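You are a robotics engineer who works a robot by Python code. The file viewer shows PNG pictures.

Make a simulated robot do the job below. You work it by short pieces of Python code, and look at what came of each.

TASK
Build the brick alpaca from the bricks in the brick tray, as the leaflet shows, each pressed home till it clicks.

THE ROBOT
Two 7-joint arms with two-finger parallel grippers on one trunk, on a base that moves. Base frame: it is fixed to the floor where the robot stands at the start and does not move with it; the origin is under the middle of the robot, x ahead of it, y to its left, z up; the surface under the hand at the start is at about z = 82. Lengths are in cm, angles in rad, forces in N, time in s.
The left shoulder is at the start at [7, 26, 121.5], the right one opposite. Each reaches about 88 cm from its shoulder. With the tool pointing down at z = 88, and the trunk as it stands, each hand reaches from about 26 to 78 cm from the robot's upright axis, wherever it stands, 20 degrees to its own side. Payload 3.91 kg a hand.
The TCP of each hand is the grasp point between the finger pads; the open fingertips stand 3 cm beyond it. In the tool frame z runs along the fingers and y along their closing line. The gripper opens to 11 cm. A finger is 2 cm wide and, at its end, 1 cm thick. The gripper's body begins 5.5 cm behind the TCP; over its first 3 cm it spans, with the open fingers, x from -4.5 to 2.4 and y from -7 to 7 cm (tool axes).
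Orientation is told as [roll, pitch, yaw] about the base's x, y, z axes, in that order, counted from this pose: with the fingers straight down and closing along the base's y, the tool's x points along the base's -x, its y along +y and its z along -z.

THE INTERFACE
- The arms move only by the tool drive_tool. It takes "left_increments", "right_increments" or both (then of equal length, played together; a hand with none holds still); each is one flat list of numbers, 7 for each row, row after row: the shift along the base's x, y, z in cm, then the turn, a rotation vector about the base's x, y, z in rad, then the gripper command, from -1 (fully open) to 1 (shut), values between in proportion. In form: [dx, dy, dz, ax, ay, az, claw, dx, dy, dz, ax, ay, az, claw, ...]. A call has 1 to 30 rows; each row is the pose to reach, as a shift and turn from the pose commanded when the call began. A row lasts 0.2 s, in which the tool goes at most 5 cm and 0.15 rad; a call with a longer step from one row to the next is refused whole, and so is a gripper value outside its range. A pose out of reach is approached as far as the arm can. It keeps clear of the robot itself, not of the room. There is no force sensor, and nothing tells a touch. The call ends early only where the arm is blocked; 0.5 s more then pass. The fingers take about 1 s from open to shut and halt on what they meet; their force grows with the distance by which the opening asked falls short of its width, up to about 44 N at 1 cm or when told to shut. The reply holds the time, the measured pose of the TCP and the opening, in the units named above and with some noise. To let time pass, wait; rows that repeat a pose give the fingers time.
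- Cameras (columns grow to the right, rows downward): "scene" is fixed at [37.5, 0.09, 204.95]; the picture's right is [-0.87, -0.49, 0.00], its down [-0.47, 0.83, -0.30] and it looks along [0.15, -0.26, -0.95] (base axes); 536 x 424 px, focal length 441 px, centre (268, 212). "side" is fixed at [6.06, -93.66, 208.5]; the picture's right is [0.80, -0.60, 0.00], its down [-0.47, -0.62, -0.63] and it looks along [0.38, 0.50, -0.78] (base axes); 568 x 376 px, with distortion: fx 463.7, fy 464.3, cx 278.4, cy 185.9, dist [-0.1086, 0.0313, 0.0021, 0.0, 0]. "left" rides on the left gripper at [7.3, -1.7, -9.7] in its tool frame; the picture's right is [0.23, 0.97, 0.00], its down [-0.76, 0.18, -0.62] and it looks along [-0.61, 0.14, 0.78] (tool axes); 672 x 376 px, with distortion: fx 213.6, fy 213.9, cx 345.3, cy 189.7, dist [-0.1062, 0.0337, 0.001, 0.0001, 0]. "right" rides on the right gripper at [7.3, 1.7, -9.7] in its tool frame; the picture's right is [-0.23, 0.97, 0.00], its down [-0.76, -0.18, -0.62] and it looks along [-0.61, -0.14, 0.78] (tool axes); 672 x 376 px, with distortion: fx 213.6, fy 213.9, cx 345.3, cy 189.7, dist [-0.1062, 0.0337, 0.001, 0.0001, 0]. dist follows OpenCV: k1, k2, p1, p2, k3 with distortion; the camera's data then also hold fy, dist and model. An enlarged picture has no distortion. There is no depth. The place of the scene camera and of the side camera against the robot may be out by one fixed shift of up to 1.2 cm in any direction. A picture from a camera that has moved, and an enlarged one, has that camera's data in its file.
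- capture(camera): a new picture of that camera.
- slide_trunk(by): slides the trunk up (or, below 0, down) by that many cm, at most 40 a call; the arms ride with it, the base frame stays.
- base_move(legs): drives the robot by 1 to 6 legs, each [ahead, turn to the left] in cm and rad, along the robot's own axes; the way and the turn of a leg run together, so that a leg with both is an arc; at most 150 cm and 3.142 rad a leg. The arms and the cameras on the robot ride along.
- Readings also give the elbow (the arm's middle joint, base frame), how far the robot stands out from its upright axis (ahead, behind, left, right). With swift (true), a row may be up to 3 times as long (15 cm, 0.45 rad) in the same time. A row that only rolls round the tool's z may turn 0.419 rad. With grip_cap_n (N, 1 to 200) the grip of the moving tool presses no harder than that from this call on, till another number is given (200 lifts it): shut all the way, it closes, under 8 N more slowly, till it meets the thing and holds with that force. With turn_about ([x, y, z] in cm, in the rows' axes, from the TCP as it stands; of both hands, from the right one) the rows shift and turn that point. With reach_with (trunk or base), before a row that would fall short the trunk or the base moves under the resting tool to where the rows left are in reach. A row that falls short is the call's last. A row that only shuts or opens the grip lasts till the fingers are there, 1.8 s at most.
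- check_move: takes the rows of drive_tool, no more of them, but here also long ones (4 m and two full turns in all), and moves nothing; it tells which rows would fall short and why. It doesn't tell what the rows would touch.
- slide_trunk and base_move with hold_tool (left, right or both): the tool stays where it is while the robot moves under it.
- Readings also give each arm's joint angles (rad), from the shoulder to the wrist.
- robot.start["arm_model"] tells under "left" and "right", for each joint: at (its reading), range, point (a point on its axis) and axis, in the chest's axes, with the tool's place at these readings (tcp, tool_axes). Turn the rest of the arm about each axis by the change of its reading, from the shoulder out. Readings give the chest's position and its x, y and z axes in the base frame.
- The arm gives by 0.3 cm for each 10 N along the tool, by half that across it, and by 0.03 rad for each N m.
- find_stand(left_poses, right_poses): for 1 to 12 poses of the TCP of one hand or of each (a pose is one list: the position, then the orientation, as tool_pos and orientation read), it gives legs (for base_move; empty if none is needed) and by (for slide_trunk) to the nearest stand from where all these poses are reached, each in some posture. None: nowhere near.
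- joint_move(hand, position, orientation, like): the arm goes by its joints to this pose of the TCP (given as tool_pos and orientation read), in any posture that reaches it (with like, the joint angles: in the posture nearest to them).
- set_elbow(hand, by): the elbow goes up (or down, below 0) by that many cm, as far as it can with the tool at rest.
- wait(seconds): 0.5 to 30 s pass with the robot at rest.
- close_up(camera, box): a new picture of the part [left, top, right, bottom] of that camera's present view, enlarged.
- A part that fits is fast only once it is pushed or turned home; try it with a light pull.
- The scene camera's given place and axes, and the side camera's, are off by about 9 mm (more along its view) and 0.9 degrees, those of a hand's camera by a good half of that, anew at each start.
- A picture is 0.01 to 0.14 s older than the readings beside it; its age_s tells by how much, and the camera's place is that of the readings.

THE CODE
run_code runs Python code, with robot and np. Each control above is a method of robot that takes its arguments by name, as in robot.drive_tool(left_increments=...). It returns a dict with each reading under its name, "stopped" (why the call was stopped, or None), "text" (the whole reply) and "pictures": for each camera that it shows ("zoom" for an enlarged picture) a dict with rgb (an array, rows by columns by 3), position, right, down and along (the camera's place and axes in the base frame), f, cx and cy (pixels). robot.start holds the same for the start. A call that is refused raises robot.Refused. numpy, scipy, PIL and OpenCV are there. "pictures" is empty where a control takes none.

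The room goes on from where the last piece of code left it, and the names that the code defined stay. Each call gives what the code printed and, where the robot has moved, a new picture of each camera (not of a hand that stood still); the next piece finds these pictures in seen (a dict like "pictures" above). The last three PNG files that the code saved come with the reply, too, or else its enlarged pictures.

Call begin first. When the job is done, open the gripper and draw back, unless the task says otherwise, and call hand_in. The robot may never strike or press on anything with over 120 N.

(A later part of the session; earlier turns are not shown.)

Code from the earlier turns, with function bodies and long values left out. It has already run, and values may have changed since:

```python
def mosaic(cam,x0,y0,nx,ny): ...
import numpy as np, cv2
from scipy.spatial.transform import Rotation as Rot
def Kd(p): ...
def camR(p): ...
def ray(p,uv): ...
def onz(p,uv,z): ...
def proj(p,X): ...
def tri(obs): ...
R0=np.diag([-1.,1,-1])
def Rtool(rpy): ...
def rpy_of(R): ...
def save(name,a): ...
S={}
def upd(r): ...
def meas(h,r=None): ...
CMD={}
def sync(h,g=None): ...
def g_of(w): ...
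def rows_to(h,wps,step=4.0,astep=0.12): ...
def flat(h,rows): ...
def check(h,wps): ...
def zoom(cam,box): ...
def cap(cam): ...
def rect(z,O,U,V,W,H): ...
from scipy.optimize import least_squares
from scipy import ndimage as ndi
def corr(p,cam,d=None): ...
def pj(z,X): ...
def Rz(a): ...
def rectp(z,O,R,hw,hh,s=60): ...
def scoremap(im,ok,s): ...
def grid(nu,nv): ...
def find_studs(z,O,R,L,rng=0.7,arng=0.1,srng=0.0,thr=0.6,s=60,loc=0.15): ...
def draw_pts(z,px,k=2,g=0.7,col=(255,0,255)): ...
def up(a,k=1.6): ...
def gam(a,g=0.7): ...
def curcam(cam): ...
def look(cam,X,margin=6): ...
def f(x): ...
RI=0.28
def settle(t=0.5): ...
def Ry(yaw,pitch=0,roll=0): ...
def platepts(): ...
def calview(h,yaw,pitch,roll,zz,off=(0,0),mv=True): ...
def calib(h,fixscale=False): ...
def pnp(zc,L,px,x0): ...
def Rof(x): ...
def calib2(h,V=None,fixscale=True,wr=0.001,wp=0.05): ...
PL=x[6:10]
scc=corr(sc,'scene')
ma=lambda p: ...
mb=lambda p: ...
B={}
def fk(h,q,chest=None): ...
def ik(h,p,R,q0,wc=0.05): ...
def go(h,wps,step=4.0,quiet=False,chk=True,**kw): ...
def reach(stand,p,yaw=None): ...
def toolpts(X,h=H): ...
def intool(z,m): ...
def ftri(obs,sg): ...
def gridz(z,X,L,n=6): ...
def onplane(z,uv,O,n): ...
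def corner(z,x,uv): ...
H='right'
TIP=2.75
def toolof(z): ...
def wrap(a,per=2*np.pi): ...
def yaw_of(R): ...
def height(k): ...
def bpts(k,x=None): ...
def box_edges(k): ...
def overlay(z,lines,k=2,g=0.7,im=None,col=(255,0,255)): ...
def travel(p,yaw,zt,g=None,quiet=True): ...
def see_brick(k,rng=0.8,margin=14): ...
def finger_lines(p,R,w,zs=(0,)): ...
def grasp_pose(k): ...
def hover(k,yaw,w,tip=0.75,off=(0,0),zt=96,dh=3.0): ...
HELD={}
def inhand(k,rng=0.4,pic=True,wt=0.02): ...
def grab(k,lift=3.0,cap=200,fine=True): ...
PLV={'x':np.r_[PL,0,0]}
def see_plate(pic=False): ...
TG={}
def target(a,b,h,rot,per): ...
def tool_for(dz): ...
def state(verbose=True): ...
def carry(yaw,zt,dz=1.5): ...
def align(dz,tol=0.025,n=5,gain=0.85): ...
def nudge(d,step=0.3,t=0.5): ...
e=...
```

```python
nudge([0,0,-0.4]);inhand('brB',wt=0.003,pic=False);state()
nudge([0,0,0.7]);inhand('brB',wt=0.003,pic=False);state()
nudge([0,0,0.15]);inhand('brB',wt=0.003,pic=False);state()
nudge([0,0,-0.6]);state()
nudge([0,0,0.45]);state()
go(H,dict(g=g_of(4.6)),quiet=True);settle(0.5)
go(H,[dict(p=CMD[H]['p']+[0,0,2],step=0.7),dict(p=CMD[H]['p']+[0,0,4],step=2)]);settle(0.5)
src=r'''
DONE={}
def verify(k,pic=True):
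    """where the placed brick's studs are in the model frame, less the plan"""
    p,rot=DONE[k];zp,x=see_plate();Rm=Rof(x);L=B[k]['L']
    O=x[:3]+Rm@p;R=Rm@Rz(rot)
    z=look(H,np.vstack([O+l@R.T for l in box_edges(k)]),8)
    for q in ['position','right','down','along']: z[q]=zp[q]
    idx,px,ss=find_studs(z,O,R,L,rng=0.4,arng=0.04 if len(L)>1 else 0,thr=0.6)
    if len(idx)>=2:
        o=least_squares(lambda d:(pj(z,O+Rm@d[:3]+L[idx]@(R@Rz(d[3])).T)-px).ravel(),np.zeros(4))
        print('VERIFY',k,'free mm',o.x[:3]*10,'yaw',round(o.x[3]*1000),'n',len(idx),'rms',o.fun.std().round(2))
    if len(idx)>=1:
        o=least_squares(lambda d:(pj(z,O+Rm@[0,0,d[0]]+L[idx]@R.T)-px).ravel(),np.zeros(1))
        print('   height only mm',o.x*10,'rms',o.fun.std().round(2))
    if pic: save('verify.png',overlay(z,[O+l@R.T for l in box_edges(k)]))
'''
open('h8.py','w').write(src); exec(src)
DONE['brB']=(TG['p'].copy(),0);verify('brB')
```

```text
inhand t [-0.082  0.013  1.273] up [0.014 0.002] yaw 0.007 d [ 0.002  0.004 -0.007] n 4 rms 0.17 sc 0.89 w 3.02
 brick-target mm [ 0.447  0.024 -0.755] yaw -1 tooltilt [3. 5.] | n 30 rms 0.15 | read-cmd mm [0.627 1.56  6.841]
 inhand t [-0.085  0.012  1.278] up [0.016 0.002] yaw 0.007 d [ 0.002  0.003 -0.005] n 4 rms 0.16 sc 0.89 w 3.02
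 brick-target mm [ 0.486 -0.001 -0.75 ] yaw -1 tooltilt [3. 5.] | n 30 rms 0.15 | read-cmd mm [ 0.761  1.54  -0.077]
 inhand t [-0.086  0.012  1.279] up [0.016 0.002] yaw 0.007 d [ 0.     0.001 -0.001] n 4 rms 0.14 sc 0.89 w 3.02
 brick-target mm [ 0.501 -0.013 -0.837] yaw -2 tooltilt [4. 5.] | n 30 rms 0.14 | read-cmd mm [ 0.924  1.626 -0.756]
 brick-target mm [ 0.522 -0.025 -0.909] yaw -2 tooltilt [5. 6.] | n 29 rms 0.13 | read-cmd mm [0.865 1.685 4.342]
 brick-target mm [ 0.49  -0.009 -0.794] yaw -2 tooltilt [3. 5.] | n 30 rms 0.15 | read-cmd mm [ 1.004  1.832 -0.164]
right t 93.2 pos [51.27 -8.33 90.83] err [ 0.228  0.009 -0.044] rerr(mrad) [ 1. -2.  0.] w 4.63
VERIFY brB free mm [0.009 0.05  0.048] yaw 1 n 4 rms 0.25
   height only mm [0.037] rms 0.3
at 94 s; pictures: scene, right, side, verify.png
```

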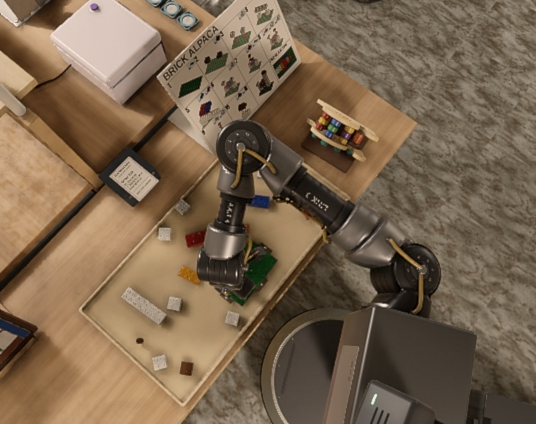

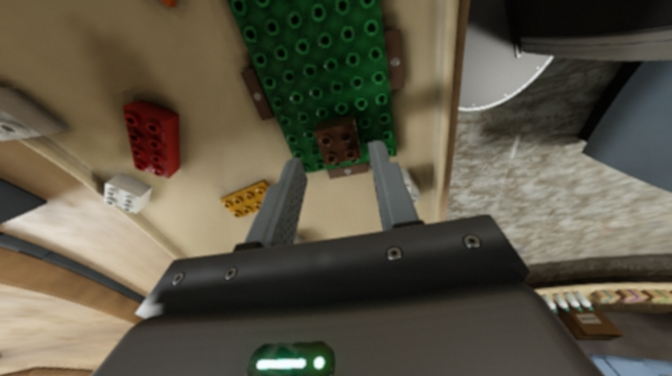

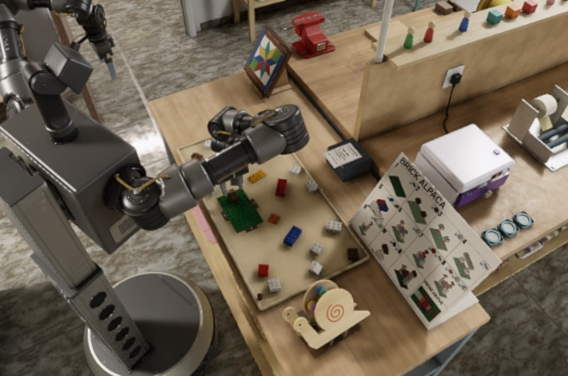

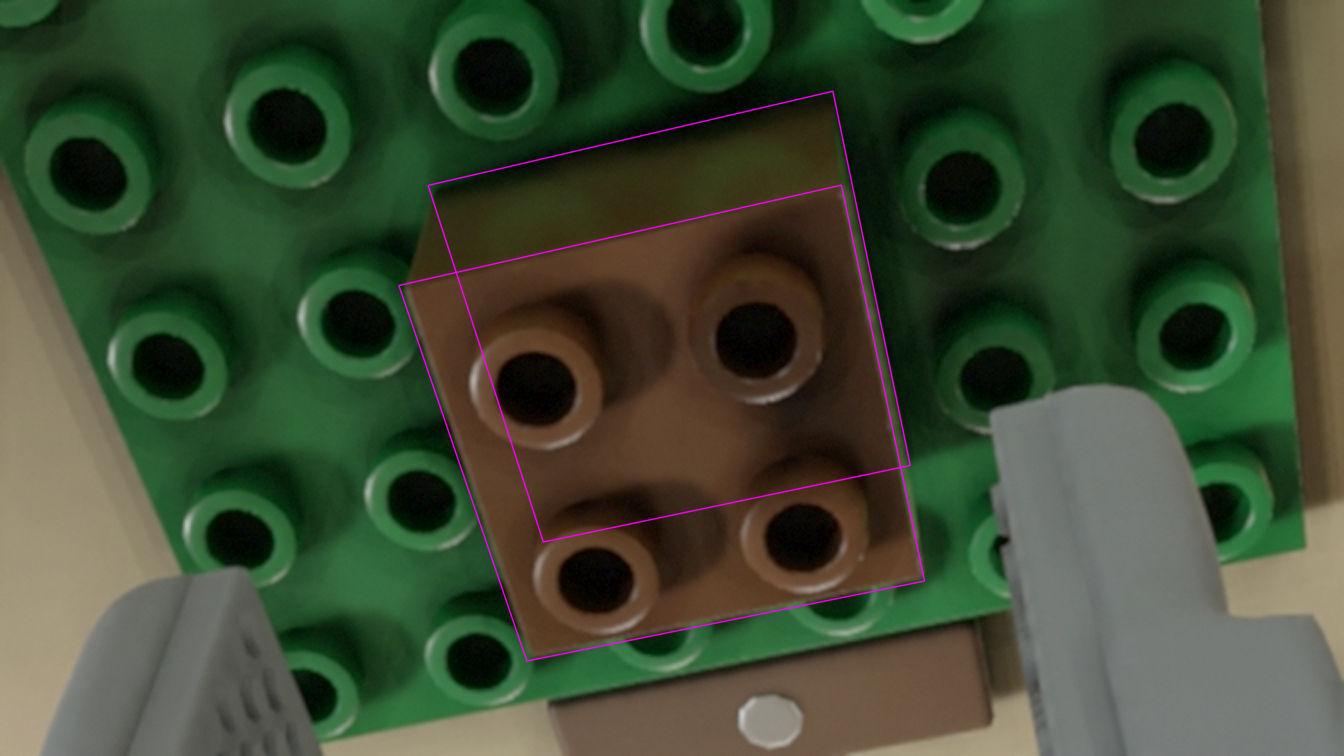

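```python
src=r'''
def inhand(k,rng=0.4,pic=True,wt=0.002):
    z=look(H,toolpts([HELD['t']+HELD['R']@l for l in B[k]['L']]),16)
    Ru=R0@HELD['R'];HELD['R']=R0@Rz(np.arctan2(Ru[1,0],Ru[0,0]))
    tp,tR=toolof(z);O=tp+tR@HELD['t'];R=tR@HELD['R'];L=B[k]['L']
    idx,px,ss=find_studs(z,O,R,L,rng=rng,arng=0.06 if len(L)>1 else 0,thr=0.6)
    assert len(idx)>=min(len(L),3),(idx,ss)
    def f(x):
        return np.r_[(pj(z,O+x[:3]+L[idx]@(Rot.from_rotvec(x[3:]).as_matrix()@R).T)-px).ravel()/0.3,x[2]/(0.1 if len(L)>2 else 0.02),x[3]/wt,x[4]/wt,x[5]/0.3]
    o=least_squares(f,np.zeros(6));O2=O+o.x[:3];R2=Rot.from_rotvec(o.x[3:]).as_matrix()@R
    HELD['t']=tR.T@(O2-tp);HELD['R']=tR.T@R2
    print(' inhand t',HELD['t'],'up',HELD['R'][:2,2],'yaw',round(wrap(np.arctan2(HELD['R'][1,0],HELD['R'][0,0]),np.pi/2),3),'n',len(idx),'rms',(o.fun[:-4].std()*.3).round(2),'sc',ss.min().round(2),'w',S['r']['right_width'])
    if pic: save('inhand.png',overlay(z,[O2+l@R2.T for l in box_edges(k)]))
    return z
def nudge(d,step=0.3,t=0.5):
    go(H,dict(p=CMD[H]['p']+Rof(PLV['x'])@np.array(d,float),step=step),quiet=True)
    if t: settle(t)
def lag(): return meas(H)[0][2]-CMD[H]['p'][2]
def seat(k,maxlag=1.4,extra=0.3,reh=True):
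    e=state()[0];l0=None
    for i in range(6):
        if e[2]<0.37: break
        assert np.abs(e[:2]).max()<0.13,'off sideways'
        if i>=4: break
        nudge([-0.5*e[0],-0.5*e[1],-min(0.2,e[2]-0.27)]);e=state()[0]
    assert np.abs(e[:2]).max()<0.13,'off sideways'
    for i in range(10):
        nudge([0,0,-0.25])
        if reh: inhand(k,pic=False)
        e=state()[0]
        if e[2]<0.06: break
        if lag()>maxlag: 
            nudge([0,0,lag()-0.1]);raise RuntimeError('not seated')
    nudge([0,0,-extra]);e=state()[0]
    return e
def release(k,w,up_=4):
    nudge([0,0,max(lag()-0.08,0)])
    go(H,dict(g=g_of(w)),quiet=True);settle(0.5)
    go(H,[dict(p=CMD[H]['p']+[0,0,2],step=0.7),dict(p=CMD[H]['p']+[0,0,up_],step=2)],quiet=True);settle(0.5)
    x=PLV['x'];Rb=Rof(x).T@meas(H)[1]@HELD['R']
    DONE[k]=(TG['p'].copy(),TG['rot'] if TG['per'] else 0);verify(k)
def place(k,a,b,h,rot=0,per=np.pi/2,yaw=1.424,zt=None,w=4.6,**kw):
    target(a,b,h,rot,per)
    carry(yaw,zt or ztravel());inhand(k,pic=False)
    align(0.7,tol=0.05,n=4,gain=0.7)
    seat(k,**kw);release(k,w)
def ztravel():
    top=max([p[2] for p,r in DONE.values()]+[3])
    return PL[2]+top+TIP+4.0
'''
open('h9.py','w').write(src); exec(src)
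print('leaflet foot',onz(scc,[(217,154),(301.6,62.6)],82.2))
z=hover('brA',0.92,4.6,dh=7,zt=97)
z=look(H,bpts('brA'),50);x=B['brA']['x']
im=overlay(z,[x[:3]+l@Rz(x[3]).T for l in box_edges('brA')])
p,y=grasp_pose('brA')
im=overlay(z,finger_lines(p,Ry(y),4.2),im=im,col=(0,255,255));im=overlay(z,finger_lines(p,Ry(y+np.pi/2),4.2),im=im,col=(255,255,0))
save('hover.png',im);zA=z
```

```text
leaflet foot [[ 75.944 -39.405  82.2  ]
 [ 68.872 -79.888  82.2  ]]
brA seen [ 68.434 -48.512  84.93   -2.219] d [-0.017  0.219 -0.02   0.   ] n 4 rms 0.04 score 0.98
joints [1.943, 1.127, -2.299, 1.302, -1.234, 0.251, 1.059]
at 98 s; pictures: scene, right, side, hover.png
```

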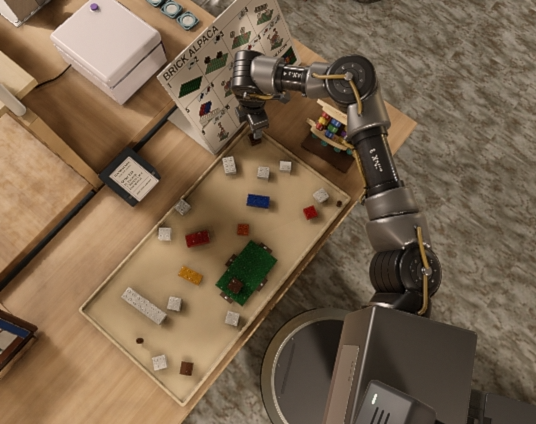

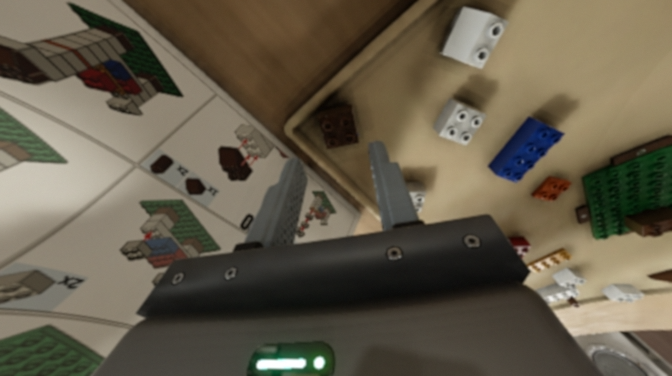

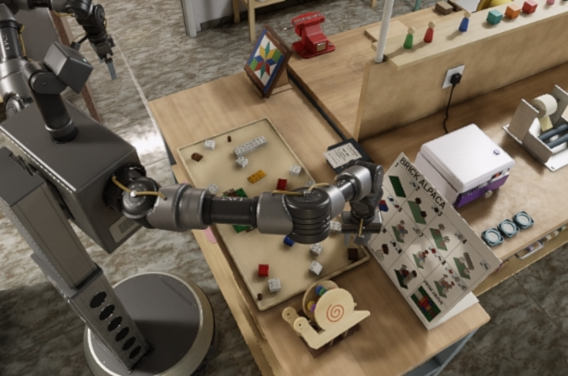

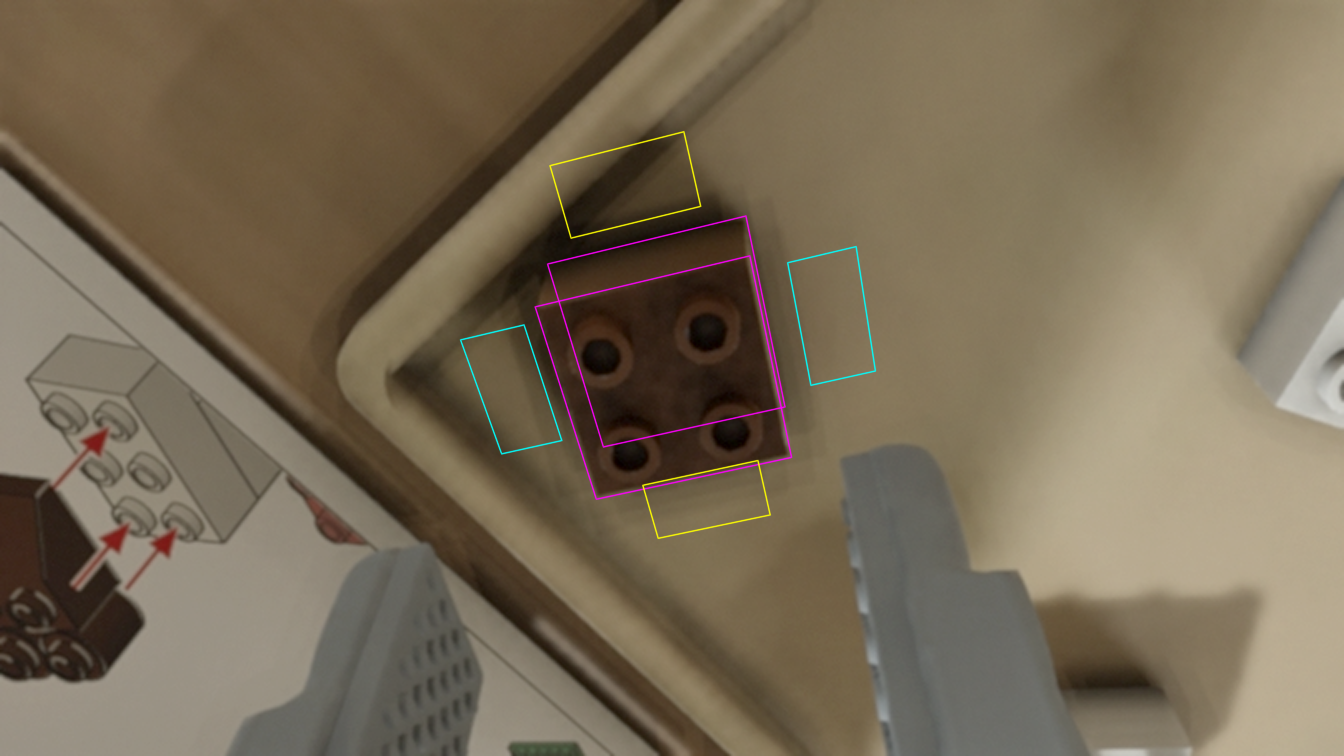

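```python
print(tri([(zA,(194,186)),(scc,ma((490,39)))]))
for zz in [83.4,84.0]:
    for uv in [(388,372),(520,520),(560,210),(440,370),(540,500)]:
        X=onz(zA,np.array(uv)/2,zz);print(zz,uv,Ry(y).T@(X-p))
```

```text
(array([ 71.235, -51.785,  83.72 ]), [0.11904439739852943, 0.11904439739854553])
83.4 (388, 372) [ 0.763 -4.439  2.71 ]
83.4 (520, 520) [-2.256 -3.22   2.71 ]
83.4 (560, 210) [ 2.519 -1.025  2.71 ]
83.4 (440, 370) [ 0.604 -3.618  2.71 ]
83.4 (540, 500) [-1.968 -2.766  2.71 ]
84.0 (388, 372) [ 0.966 -4.234  2.11 ]
84.0 (520, 520) [-1.96  -3.052  2.11 ]
84.0 (560, 210) [ 2.668 -0.925  2.11 ]
84.0 (440, 370) [ 0.813 -3.438  2.11 ]
84.0 (540, 500) [-1.68  -2.612  2.11 ]
at 98 s; pictures: none, as the robot has not moved
```

```python
p,y=grasp_pose('brA');go(H,dict(p=p+[0,0,2.5],R=Ry(y),g=g_of(4.1),step=1.5),quiet=True);settle();see_brick('brA')
grab('brA',lift=5)
place('brA',-4.8,0,1.92)
```

```text
brA seen [ 68.443 -48.669  84.925  -2.219] d [ 0.008 -0.156 -0.005  0.   ] n 4 rms 0.14 score 0.97
brA seen [ 68.513 -48.655  85.005  -2.22 ] d [ 0.07   0.014  0.081 -0.001] n 4 rms 0.22 score 0.96
 grasp err [-0.044 -0.015  0.073] -0.0
brA seen [ 68.606 -48.634  84.96   -2.22 ] d [ 0.093  0.021 -0.045 -0.   ] n 4 rms 0.28 score 0.96
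 before grip t [-0.057  0.011  1.19 ]
 inhand t [-0.07   0.031  1.183] up [ 0.004 -0.001] yaw 0.004 n 4 rms 0.46 sc 0.94 w 3.03
 inhand t [-0.08   0.026  1.205] up [ 0.003 -0.   ] yaw 0.008 n 4 rms 0.37 sc 0.93 w 3.03
 brick-target mm [ 0.207 -0.738 14.221] yaw -3 tooltilt [1. 5.] | n 19 rms 0.16 | read-cmd mm [ 1.346  1.201 -1.145]
 brick-target mm [0.735 0.601 7.208] yaw -4 tooltilt [3. 5.] | n 15 rms 0.13 | read-cmd mm [ 0.125  0.738 -0.774]
 brick-target mm [ 0.08  -0.213  6.94 ] yaw 5 tooltilt [2. 6.] | n 18 rms 0.16 | read-cmd mm [ 0.549  1.725 -1.196]
 brick-target mm [ 0.094 -0.317  6.878] yaw -3 tooltilt [3. 5.] | n 17 rms 0.12 | read-cmd mm [-0.254  0.682  0.292]
 brick-target mm [ 0.121 -0.313  6.812] yaw -4 tooltilt [2. 6.] | n 18 rms 0.15 | read-cmd mm [-0.254  0.682  0.292]
 brick-target mm [-0.342  0.073  5.518] yaw -3 tooltilt [1. 4.] | n 12 rms 0.08 | read-cmd mm [0.866 0.857 0.71 ]
 brick-target mm [-0.069 -0.042  3.934] yaw -3 tooltilt [2. 5.] | n 18 rms 0.19 | read-cmd mm [-0.143  1.436 -0.246]
 brick-target mm [0.143 0.137 3.298] yaw -4 tooltilt [4. 6.] | n 16 rms 0.14 | read-cmd mm [0.504 0.734 1.249]
 inhand t [-0.085  0.026  1.213] up [ 0.003 -0.   ] yaw 0.008 n 4 rms 0.34 sc 0.92 w 3.03
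 brick-target mm [0.226 0.194 2.657] yaw -4 tooltilt [3. 8.] | n 16 rms 0.12 | read-cmd mm [0.544 0.777 3.25 ]
 inhand t [-0.083  0.027  1.211] up [ 0.003 -0.   ] yaw 0.008 n 4 rms 0.33 sc 0.93 w 3.03
 brick-target mm [0.168 0.187 0.412] yaw -4 tooltilt [4. 8.] | n 16 rms 0.13 | read-cmd mm [-0.6    0.75   3.391]
 brick-target mm [ 0.159  0.162 -0.12 ] yaw -4 tooltilt [3. 6.] | n 17 rms 0.15 | read-cmd mm [-0.569  0.717  5.921]
VERIFY brA free mm [-0.061  0.164  0.384] yaw -1 n 4 rms 0.2
   height only mm [0.188] rms 0.51
at 123 s; pictures: scene, right, side, inhand.png, verify.png
```

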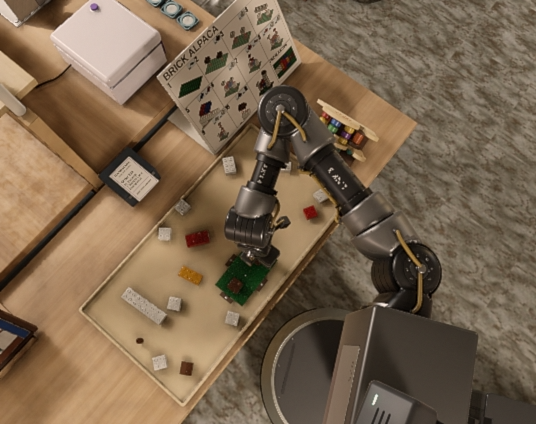

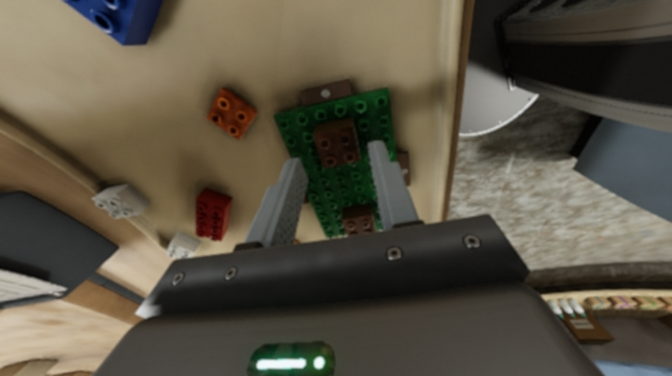

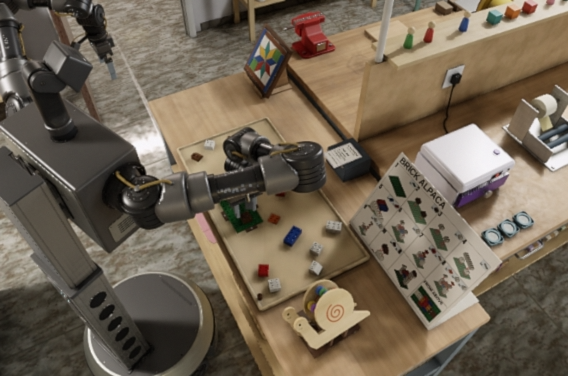

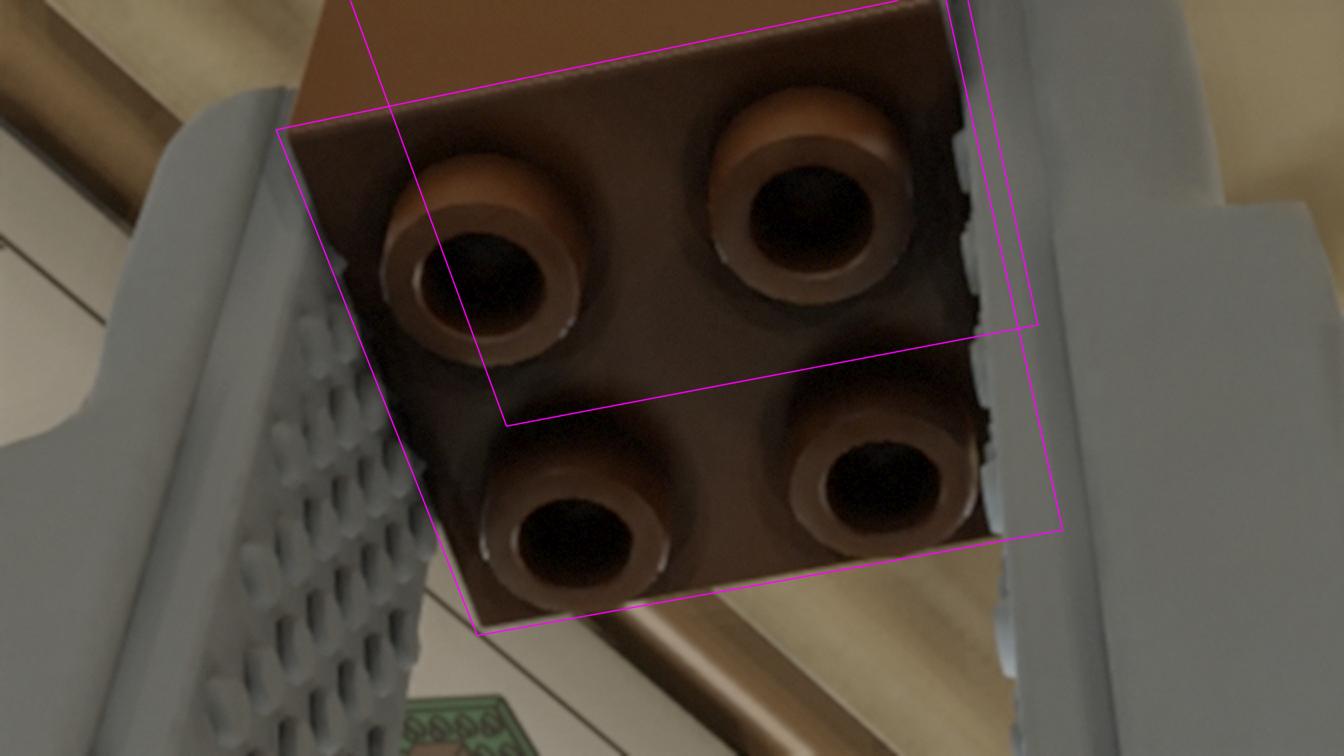

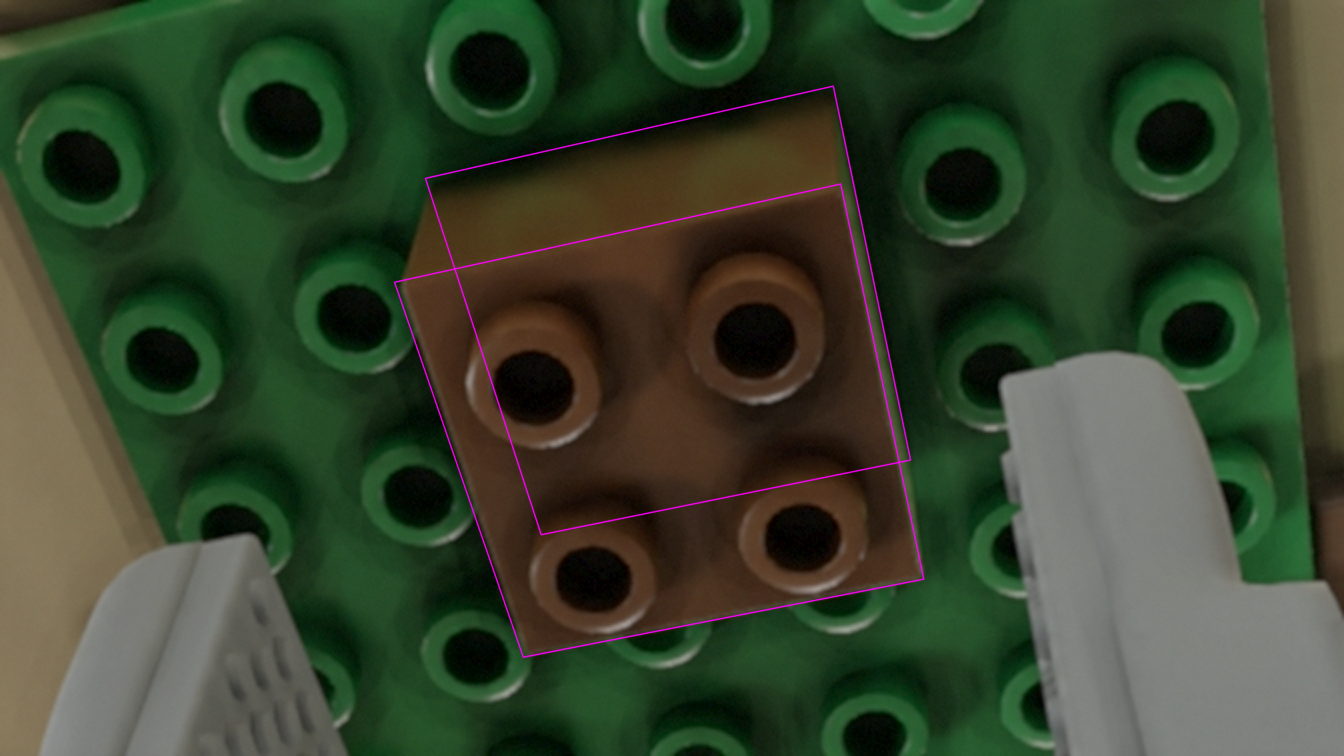

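```python
z=hover('wD',1.903,4.4,zt=ztravel())
grab('wD',lift=4)
```

```text
wD seen [62.702  3.907 84.969 -2.804] d [-0.169  0.09   0.019  0.005] n 4 rms 0.28 score 0.9
joints [1.684, 0.171, -2.007, 1.499, -1.162, 0.138, 1.257]
wD seen [62.717  3.937 84.969 -2.804] d [ 0.015  0.03   0.001 -0.   ] n 4 rms 0.63 score 0.87
 grasp err [ 0.03  -0.127 -0.004] -0.001
wD seen [62.67   3.946 84.951 -2.805] d [-0.046  0.009 -0.019 -0.001] n 4 rms 0.59 score 0.86
 before grip t [0.022 0.059 1.158]
 inhand t [-0.012  0.012  1.179] up [ 0.005 -0.004] yaw -0.011 n 4 rms 0.72 sc 0.88 w 3.08
at 133 s; pictures: scene, right, side, hover.png, inhand.png
```

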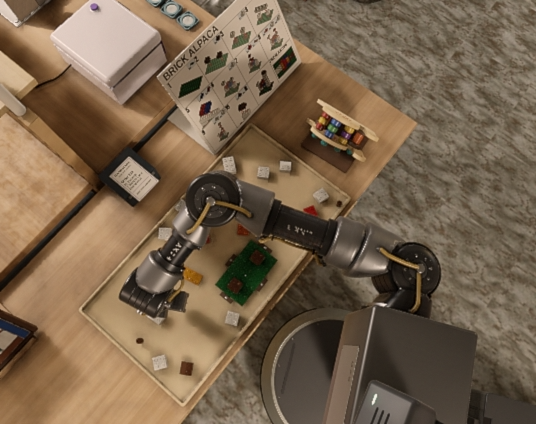

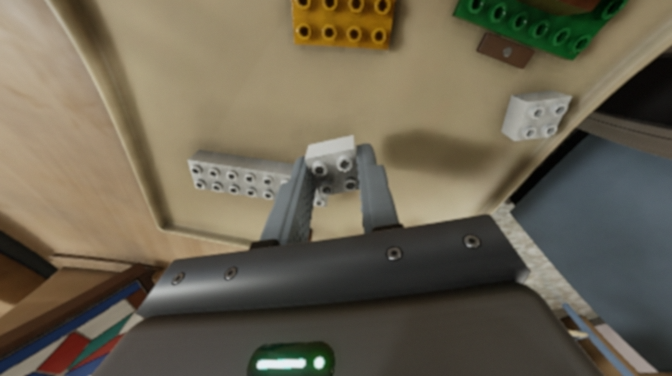

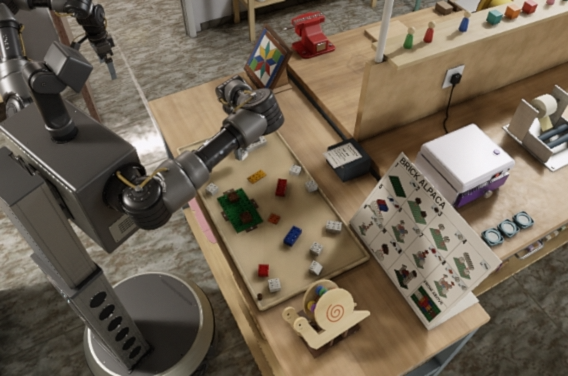

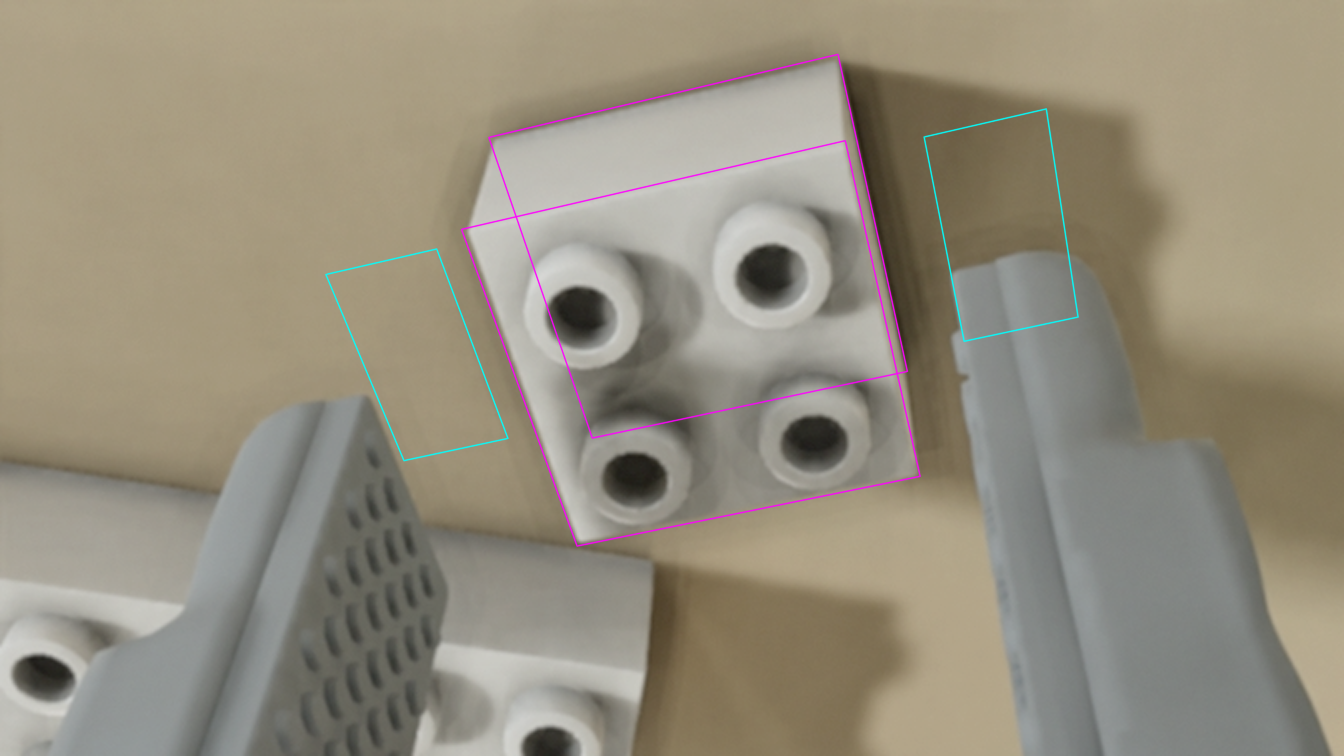

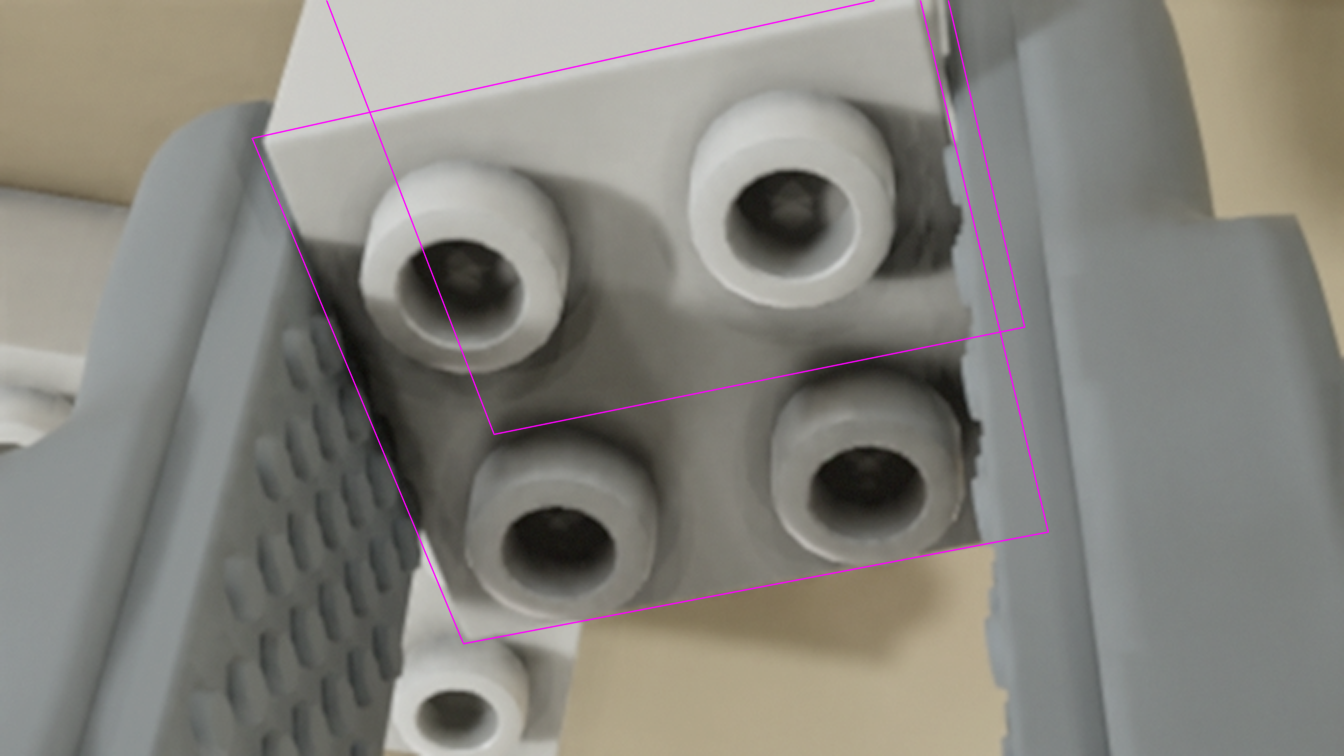

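```python
src=r'''
_fs0=find_studs if '_fs0' not in globals() else _fs0
def refine_stud(z,g,px,O,R):
    C=onplane(z,px,O,R[:,2]);a=np.linspace(0,2*np.pi,48,endpoint=False);D=np.cos(a)[:,None]*R[:,0]+np.sin(a)[:,None]*R[:,1]
    A=np.c_[np.cos(a),np.sin(a),np.ones(48)]
    for win in (0.06,0.035):
        rr=np.arange(RI-win,RI+win+1e-9,0.0025)
        m=pj(z,C+rr[None,:,None]*D[:,None,:])
        v=ndi.map_coordinates(g,[m[...,1],m[...,0]],order=3,prefilter=False,mode='nearest')
        d=np.gradient(ndi.gaussian_filter(v,(0.6,2),mode=('wrap','nearest')),axis=1)
        j=d.argmax(1);ok=(j>1)&(j<len(rr)-2)&(d.max(1)>0)
        if ok.sum()<16: return px,9
        r=rr[j];w=ok*1.0
        for it in range(8):
            s=np.linalg.lstsq(A*w[:,None],r*w,rcond=None)[0];e=r-A@s
            w=ok/np.sqrt(1+(e/0.005)**2)
        C=C+s[0]*R[:,0]+s[1]*R[:,1]
    return pj(z,C),s[2]
def find_studs(z,O,R,L,**kw):
    idx,px,ss=_fs0(z,O,R,L,**kw)
    if len(L)<60 and len(idx):
        g=ndi.spline_filter(z['rgb'].astype(float).mean(2))
        px=np.array([refine_stud(z,g,p,np.array(O),R)[0] for p in px])
    return idx,px,ss
'''
open('h10.py','w').write(src); exec(src)
for i in range(2): z=inhand('wD')
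```

```text
inhand t [-0.01   0.021  1.141] up [ 0.003 -0.002] yaw -0.006 n 4 rms 0.37 sc 0.88 w 3.08
 inhand t [-0.007  0.022  1.139] up [ 0.002 -0.002] yaw -0.006 n 4 rms 0.34 sc 0.87 w 3.08
at 133 s; pictures: inhand.png
```

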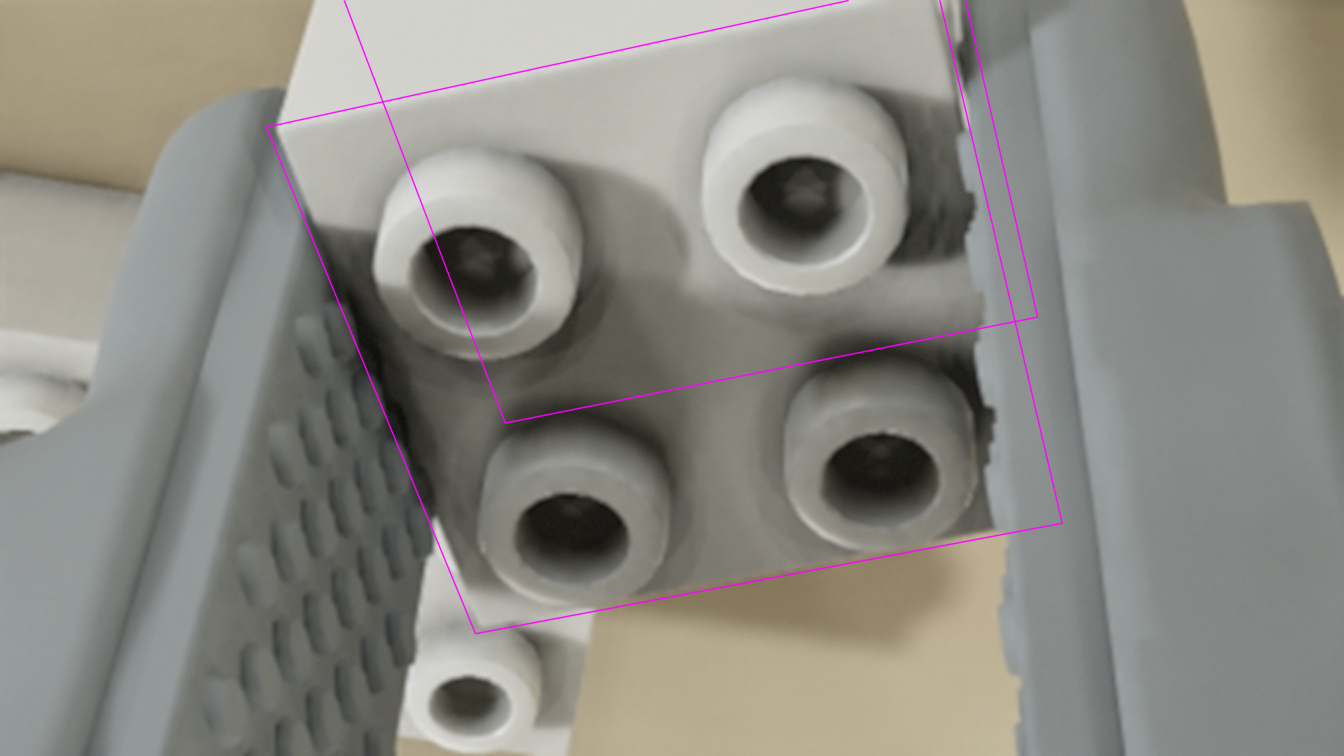

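```python
place('wD',4.8,0,3.84)
```

```text
inhand t [-0.018  0.018  1.151] up [ 0.003 -0.001] yaw -0.002 n 4 rms 0.42 sc 0.88 w 3.08
 brick-target mm [ 2.567 -1.024 14.054] yaw -1 tooltilt [6. 4.] | n 32 rms 0.15 | read-cmd mm [-0.153  2.092  0.347]
 brick-target mm [ 0.378 -0.056  6.982] yaw -2 tooltilt [4. 6.] | n 30 rms 0.14 | read-cmd mm [ 0.01   1.995 -0.406]
 brick-target mm [ 0.463 -0.133  6.919] yaw -2 tooltilt [6. 4.] | n 29 rms 0.13 | read-cmd mm [ 0.01   1.995 -0.406]
 brick-target mm [0.088 0.399 5.559] yaw -2 tooltilt [6. 6.] | n 29 rms 0.13 | read-cmd mm [-0.32   1.568  1.316]
 brick-target mm [0.149 0.007 3.491] yaw -1 tooltilt [5. 6.] | n 27 rms 0.11 | read-cmd mm [1.155 0.324 0.976]
 inhand t [-0.018  0.02   1.15 ] up [ 0.003 -0.001] yaw -0.002 n 4 rms 0.42 sc 0.88 w 3.08
 brick-target mm [0.212 0.1   3.115] yaw -0 tooltilt [6. 8.] | n 28 rms 0.11 | read-cmd mm [1.204 0.316 3.02 ]
 inhand t [-0.016  0.021  1.147] up [ 0.004 -0.001] yaw -0.002 n 4 rms 0.43 sc 0.88 w 3.08
 brick-target mm [0.196 0.019 1.826] yaw -1 tooltilt [6. 7.] | n 26 rms 0.11 | read-cmd mm [1.642 2.046 2.389]
 inhand t [-0.019  0.02   1.15 ] up [ 0.004 -0.001] yaw -0.001 n 4 rms 0.47 sc 0.88 w 3.08
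 brick-target mm [ 0.249  0.024 -0.027] yaw -1 tooltilt [6. 7.] | n 27 rms 0.12 | read-cmd mm [-0.602  0.878  4.719]
 brick-target mm [ 0.257  0.058 -0.018] yaw -0 tooltilt [7. 6.] | n 30 rms 0.15 | read-cmd mm [-0.642  0.882  7.749]
VERIFY wD free mm [-0.035  0.093  0.649] yaw 2 n 4 rms 0.14
   height only mm [0.531] rms 0.3
at 147 s; pictures: scene, right, side, verify.png
```

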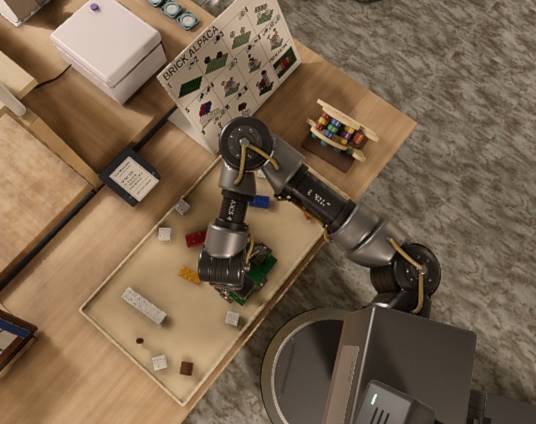

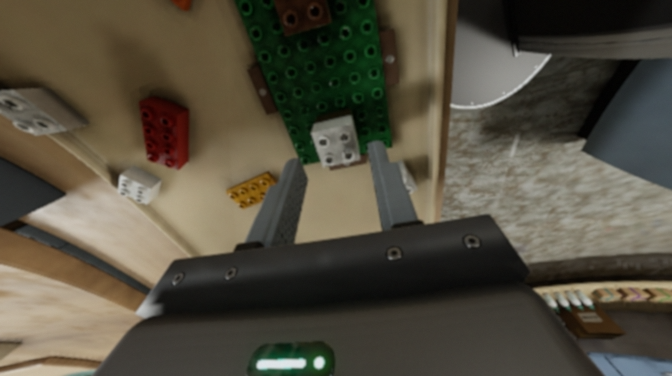

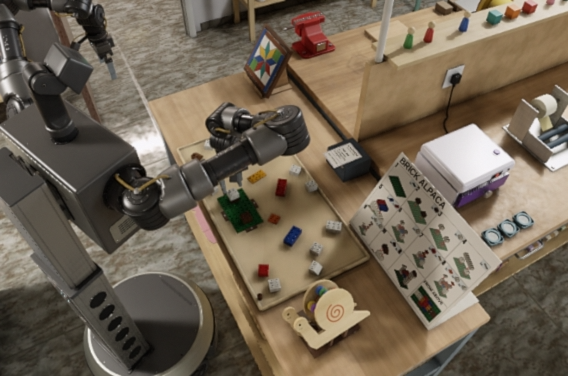

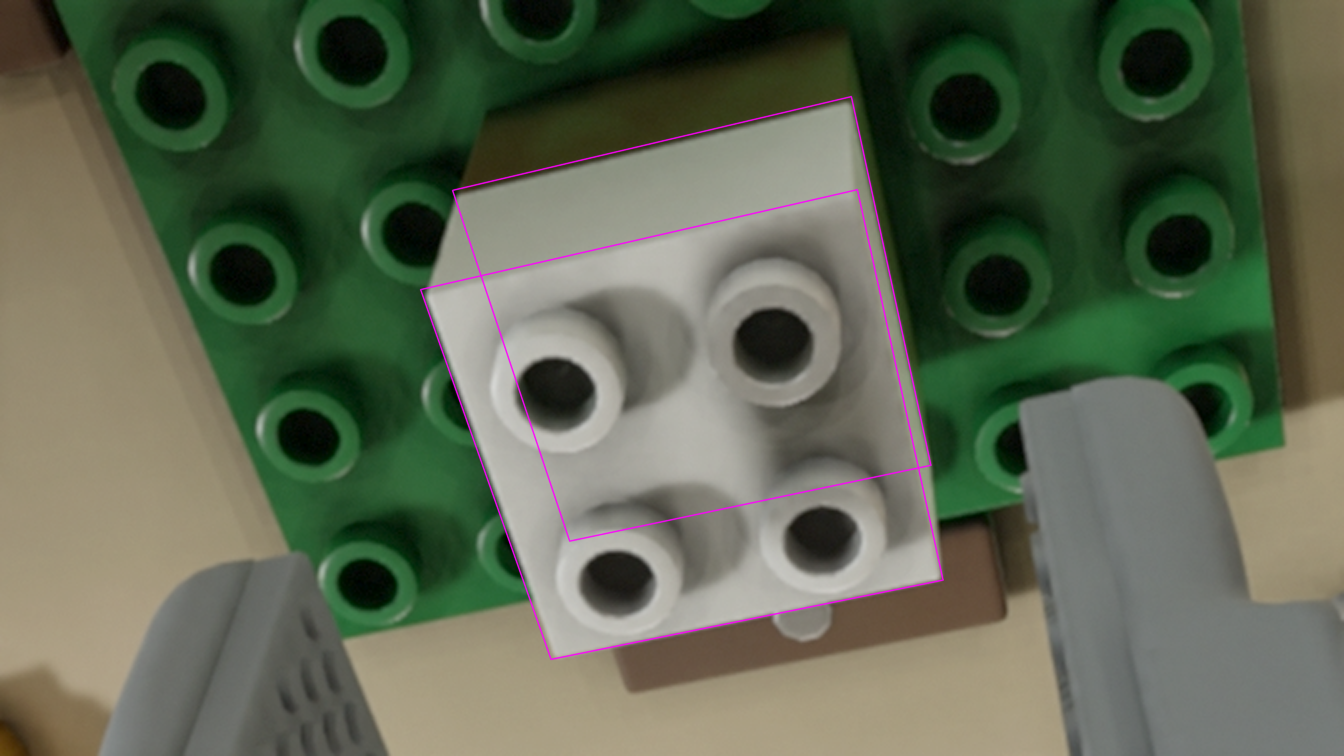

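```python
src=r'''
VOFF={}
def verify(k,pic=True):
    p,rot=DONE[k];zp,x=see_plate();Rm=Rof(x);L=B[k]['L']
    O=x[:3]+Rm@p;R=Rm@Rz(rot)
    z=look(H,np.vstack([O+l@R.T for l in box_edges(k)]),8)
    for q in ['position','right','down','along']: z[q]=zp[q]
    idx,px,ss=find_studs(z,O,R,L,rng=0.4,arng=0.04 if len(L)>1 else 0,thr=0.6)
    if len(idx)>=2:
        o=least_squares(lambda d:(pj(z,O+Rm@d[:3]+L[idx]@(R@Rz(d[3])).T)-px).ravel(),np.zeros(4))
        print('VERIFY',k,'free mm',o.x[:3]*10,'yaw',round(o.x[3]*1000),'n',len(idx),'rms',o.fun.std().round(2));VOFF[k]=o.x[:3]
    if len(idx)>=1:
        o=least_squares(lambda d:(pj(z,O+Rm@[0,0,d[0]]+L[idx]@R.T)-px).ravel(),np.zeros(1))
        print('   height only mm',o.x*10,'rms',o.fun.std().round(2))
    if pic: save('verify.png',overlay(z,[O+l@R.T for l in box_edges(k)]))
def seat(k,maxlag=1.5,extra=0.3,reh=True,ztol=0.09):
    e=state()[0]
    for i in range(6):
        if e[2]<0.40: break
        assert np.abs(e[:2]).max()<0.13,'off sideways'
        if i>=4: break
        nudge([-0.5*e[0],-0.5*e[1],-min(0.2,e[2]-0.27)]);e=state()[0]
    assert np.abs(e[:2]).max()<0.13,'off sideways'
    for i in range(10):
        nudge([0,0,-0.25])
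        if reh: inhand(k,pic=False)
        e=state()[0]
        if e[2]<ztol: break
        if lag()>maxlag: 
            nudge([0,0,lag()-0.1]);raise RuntimeError('not seated')
    nudge([0,0,-extra]);e=state()[0]
    return e
'''
open('h11.py','w').write(src); exec(src)
z=hover('wE',1.83,4.2,zt=ztravel())
```

```text
wE seen [47.21  -0.427 85.007 -2.877] d [-0.258  0.046  0.057  0.002] n 4 rms 0.09 score 0.92
joints [1.707, 0.213, -1.998, 2.154, -1.162, -0.105, 1.883]
at 150 s; pictures: scene, right, side, hover.png
```

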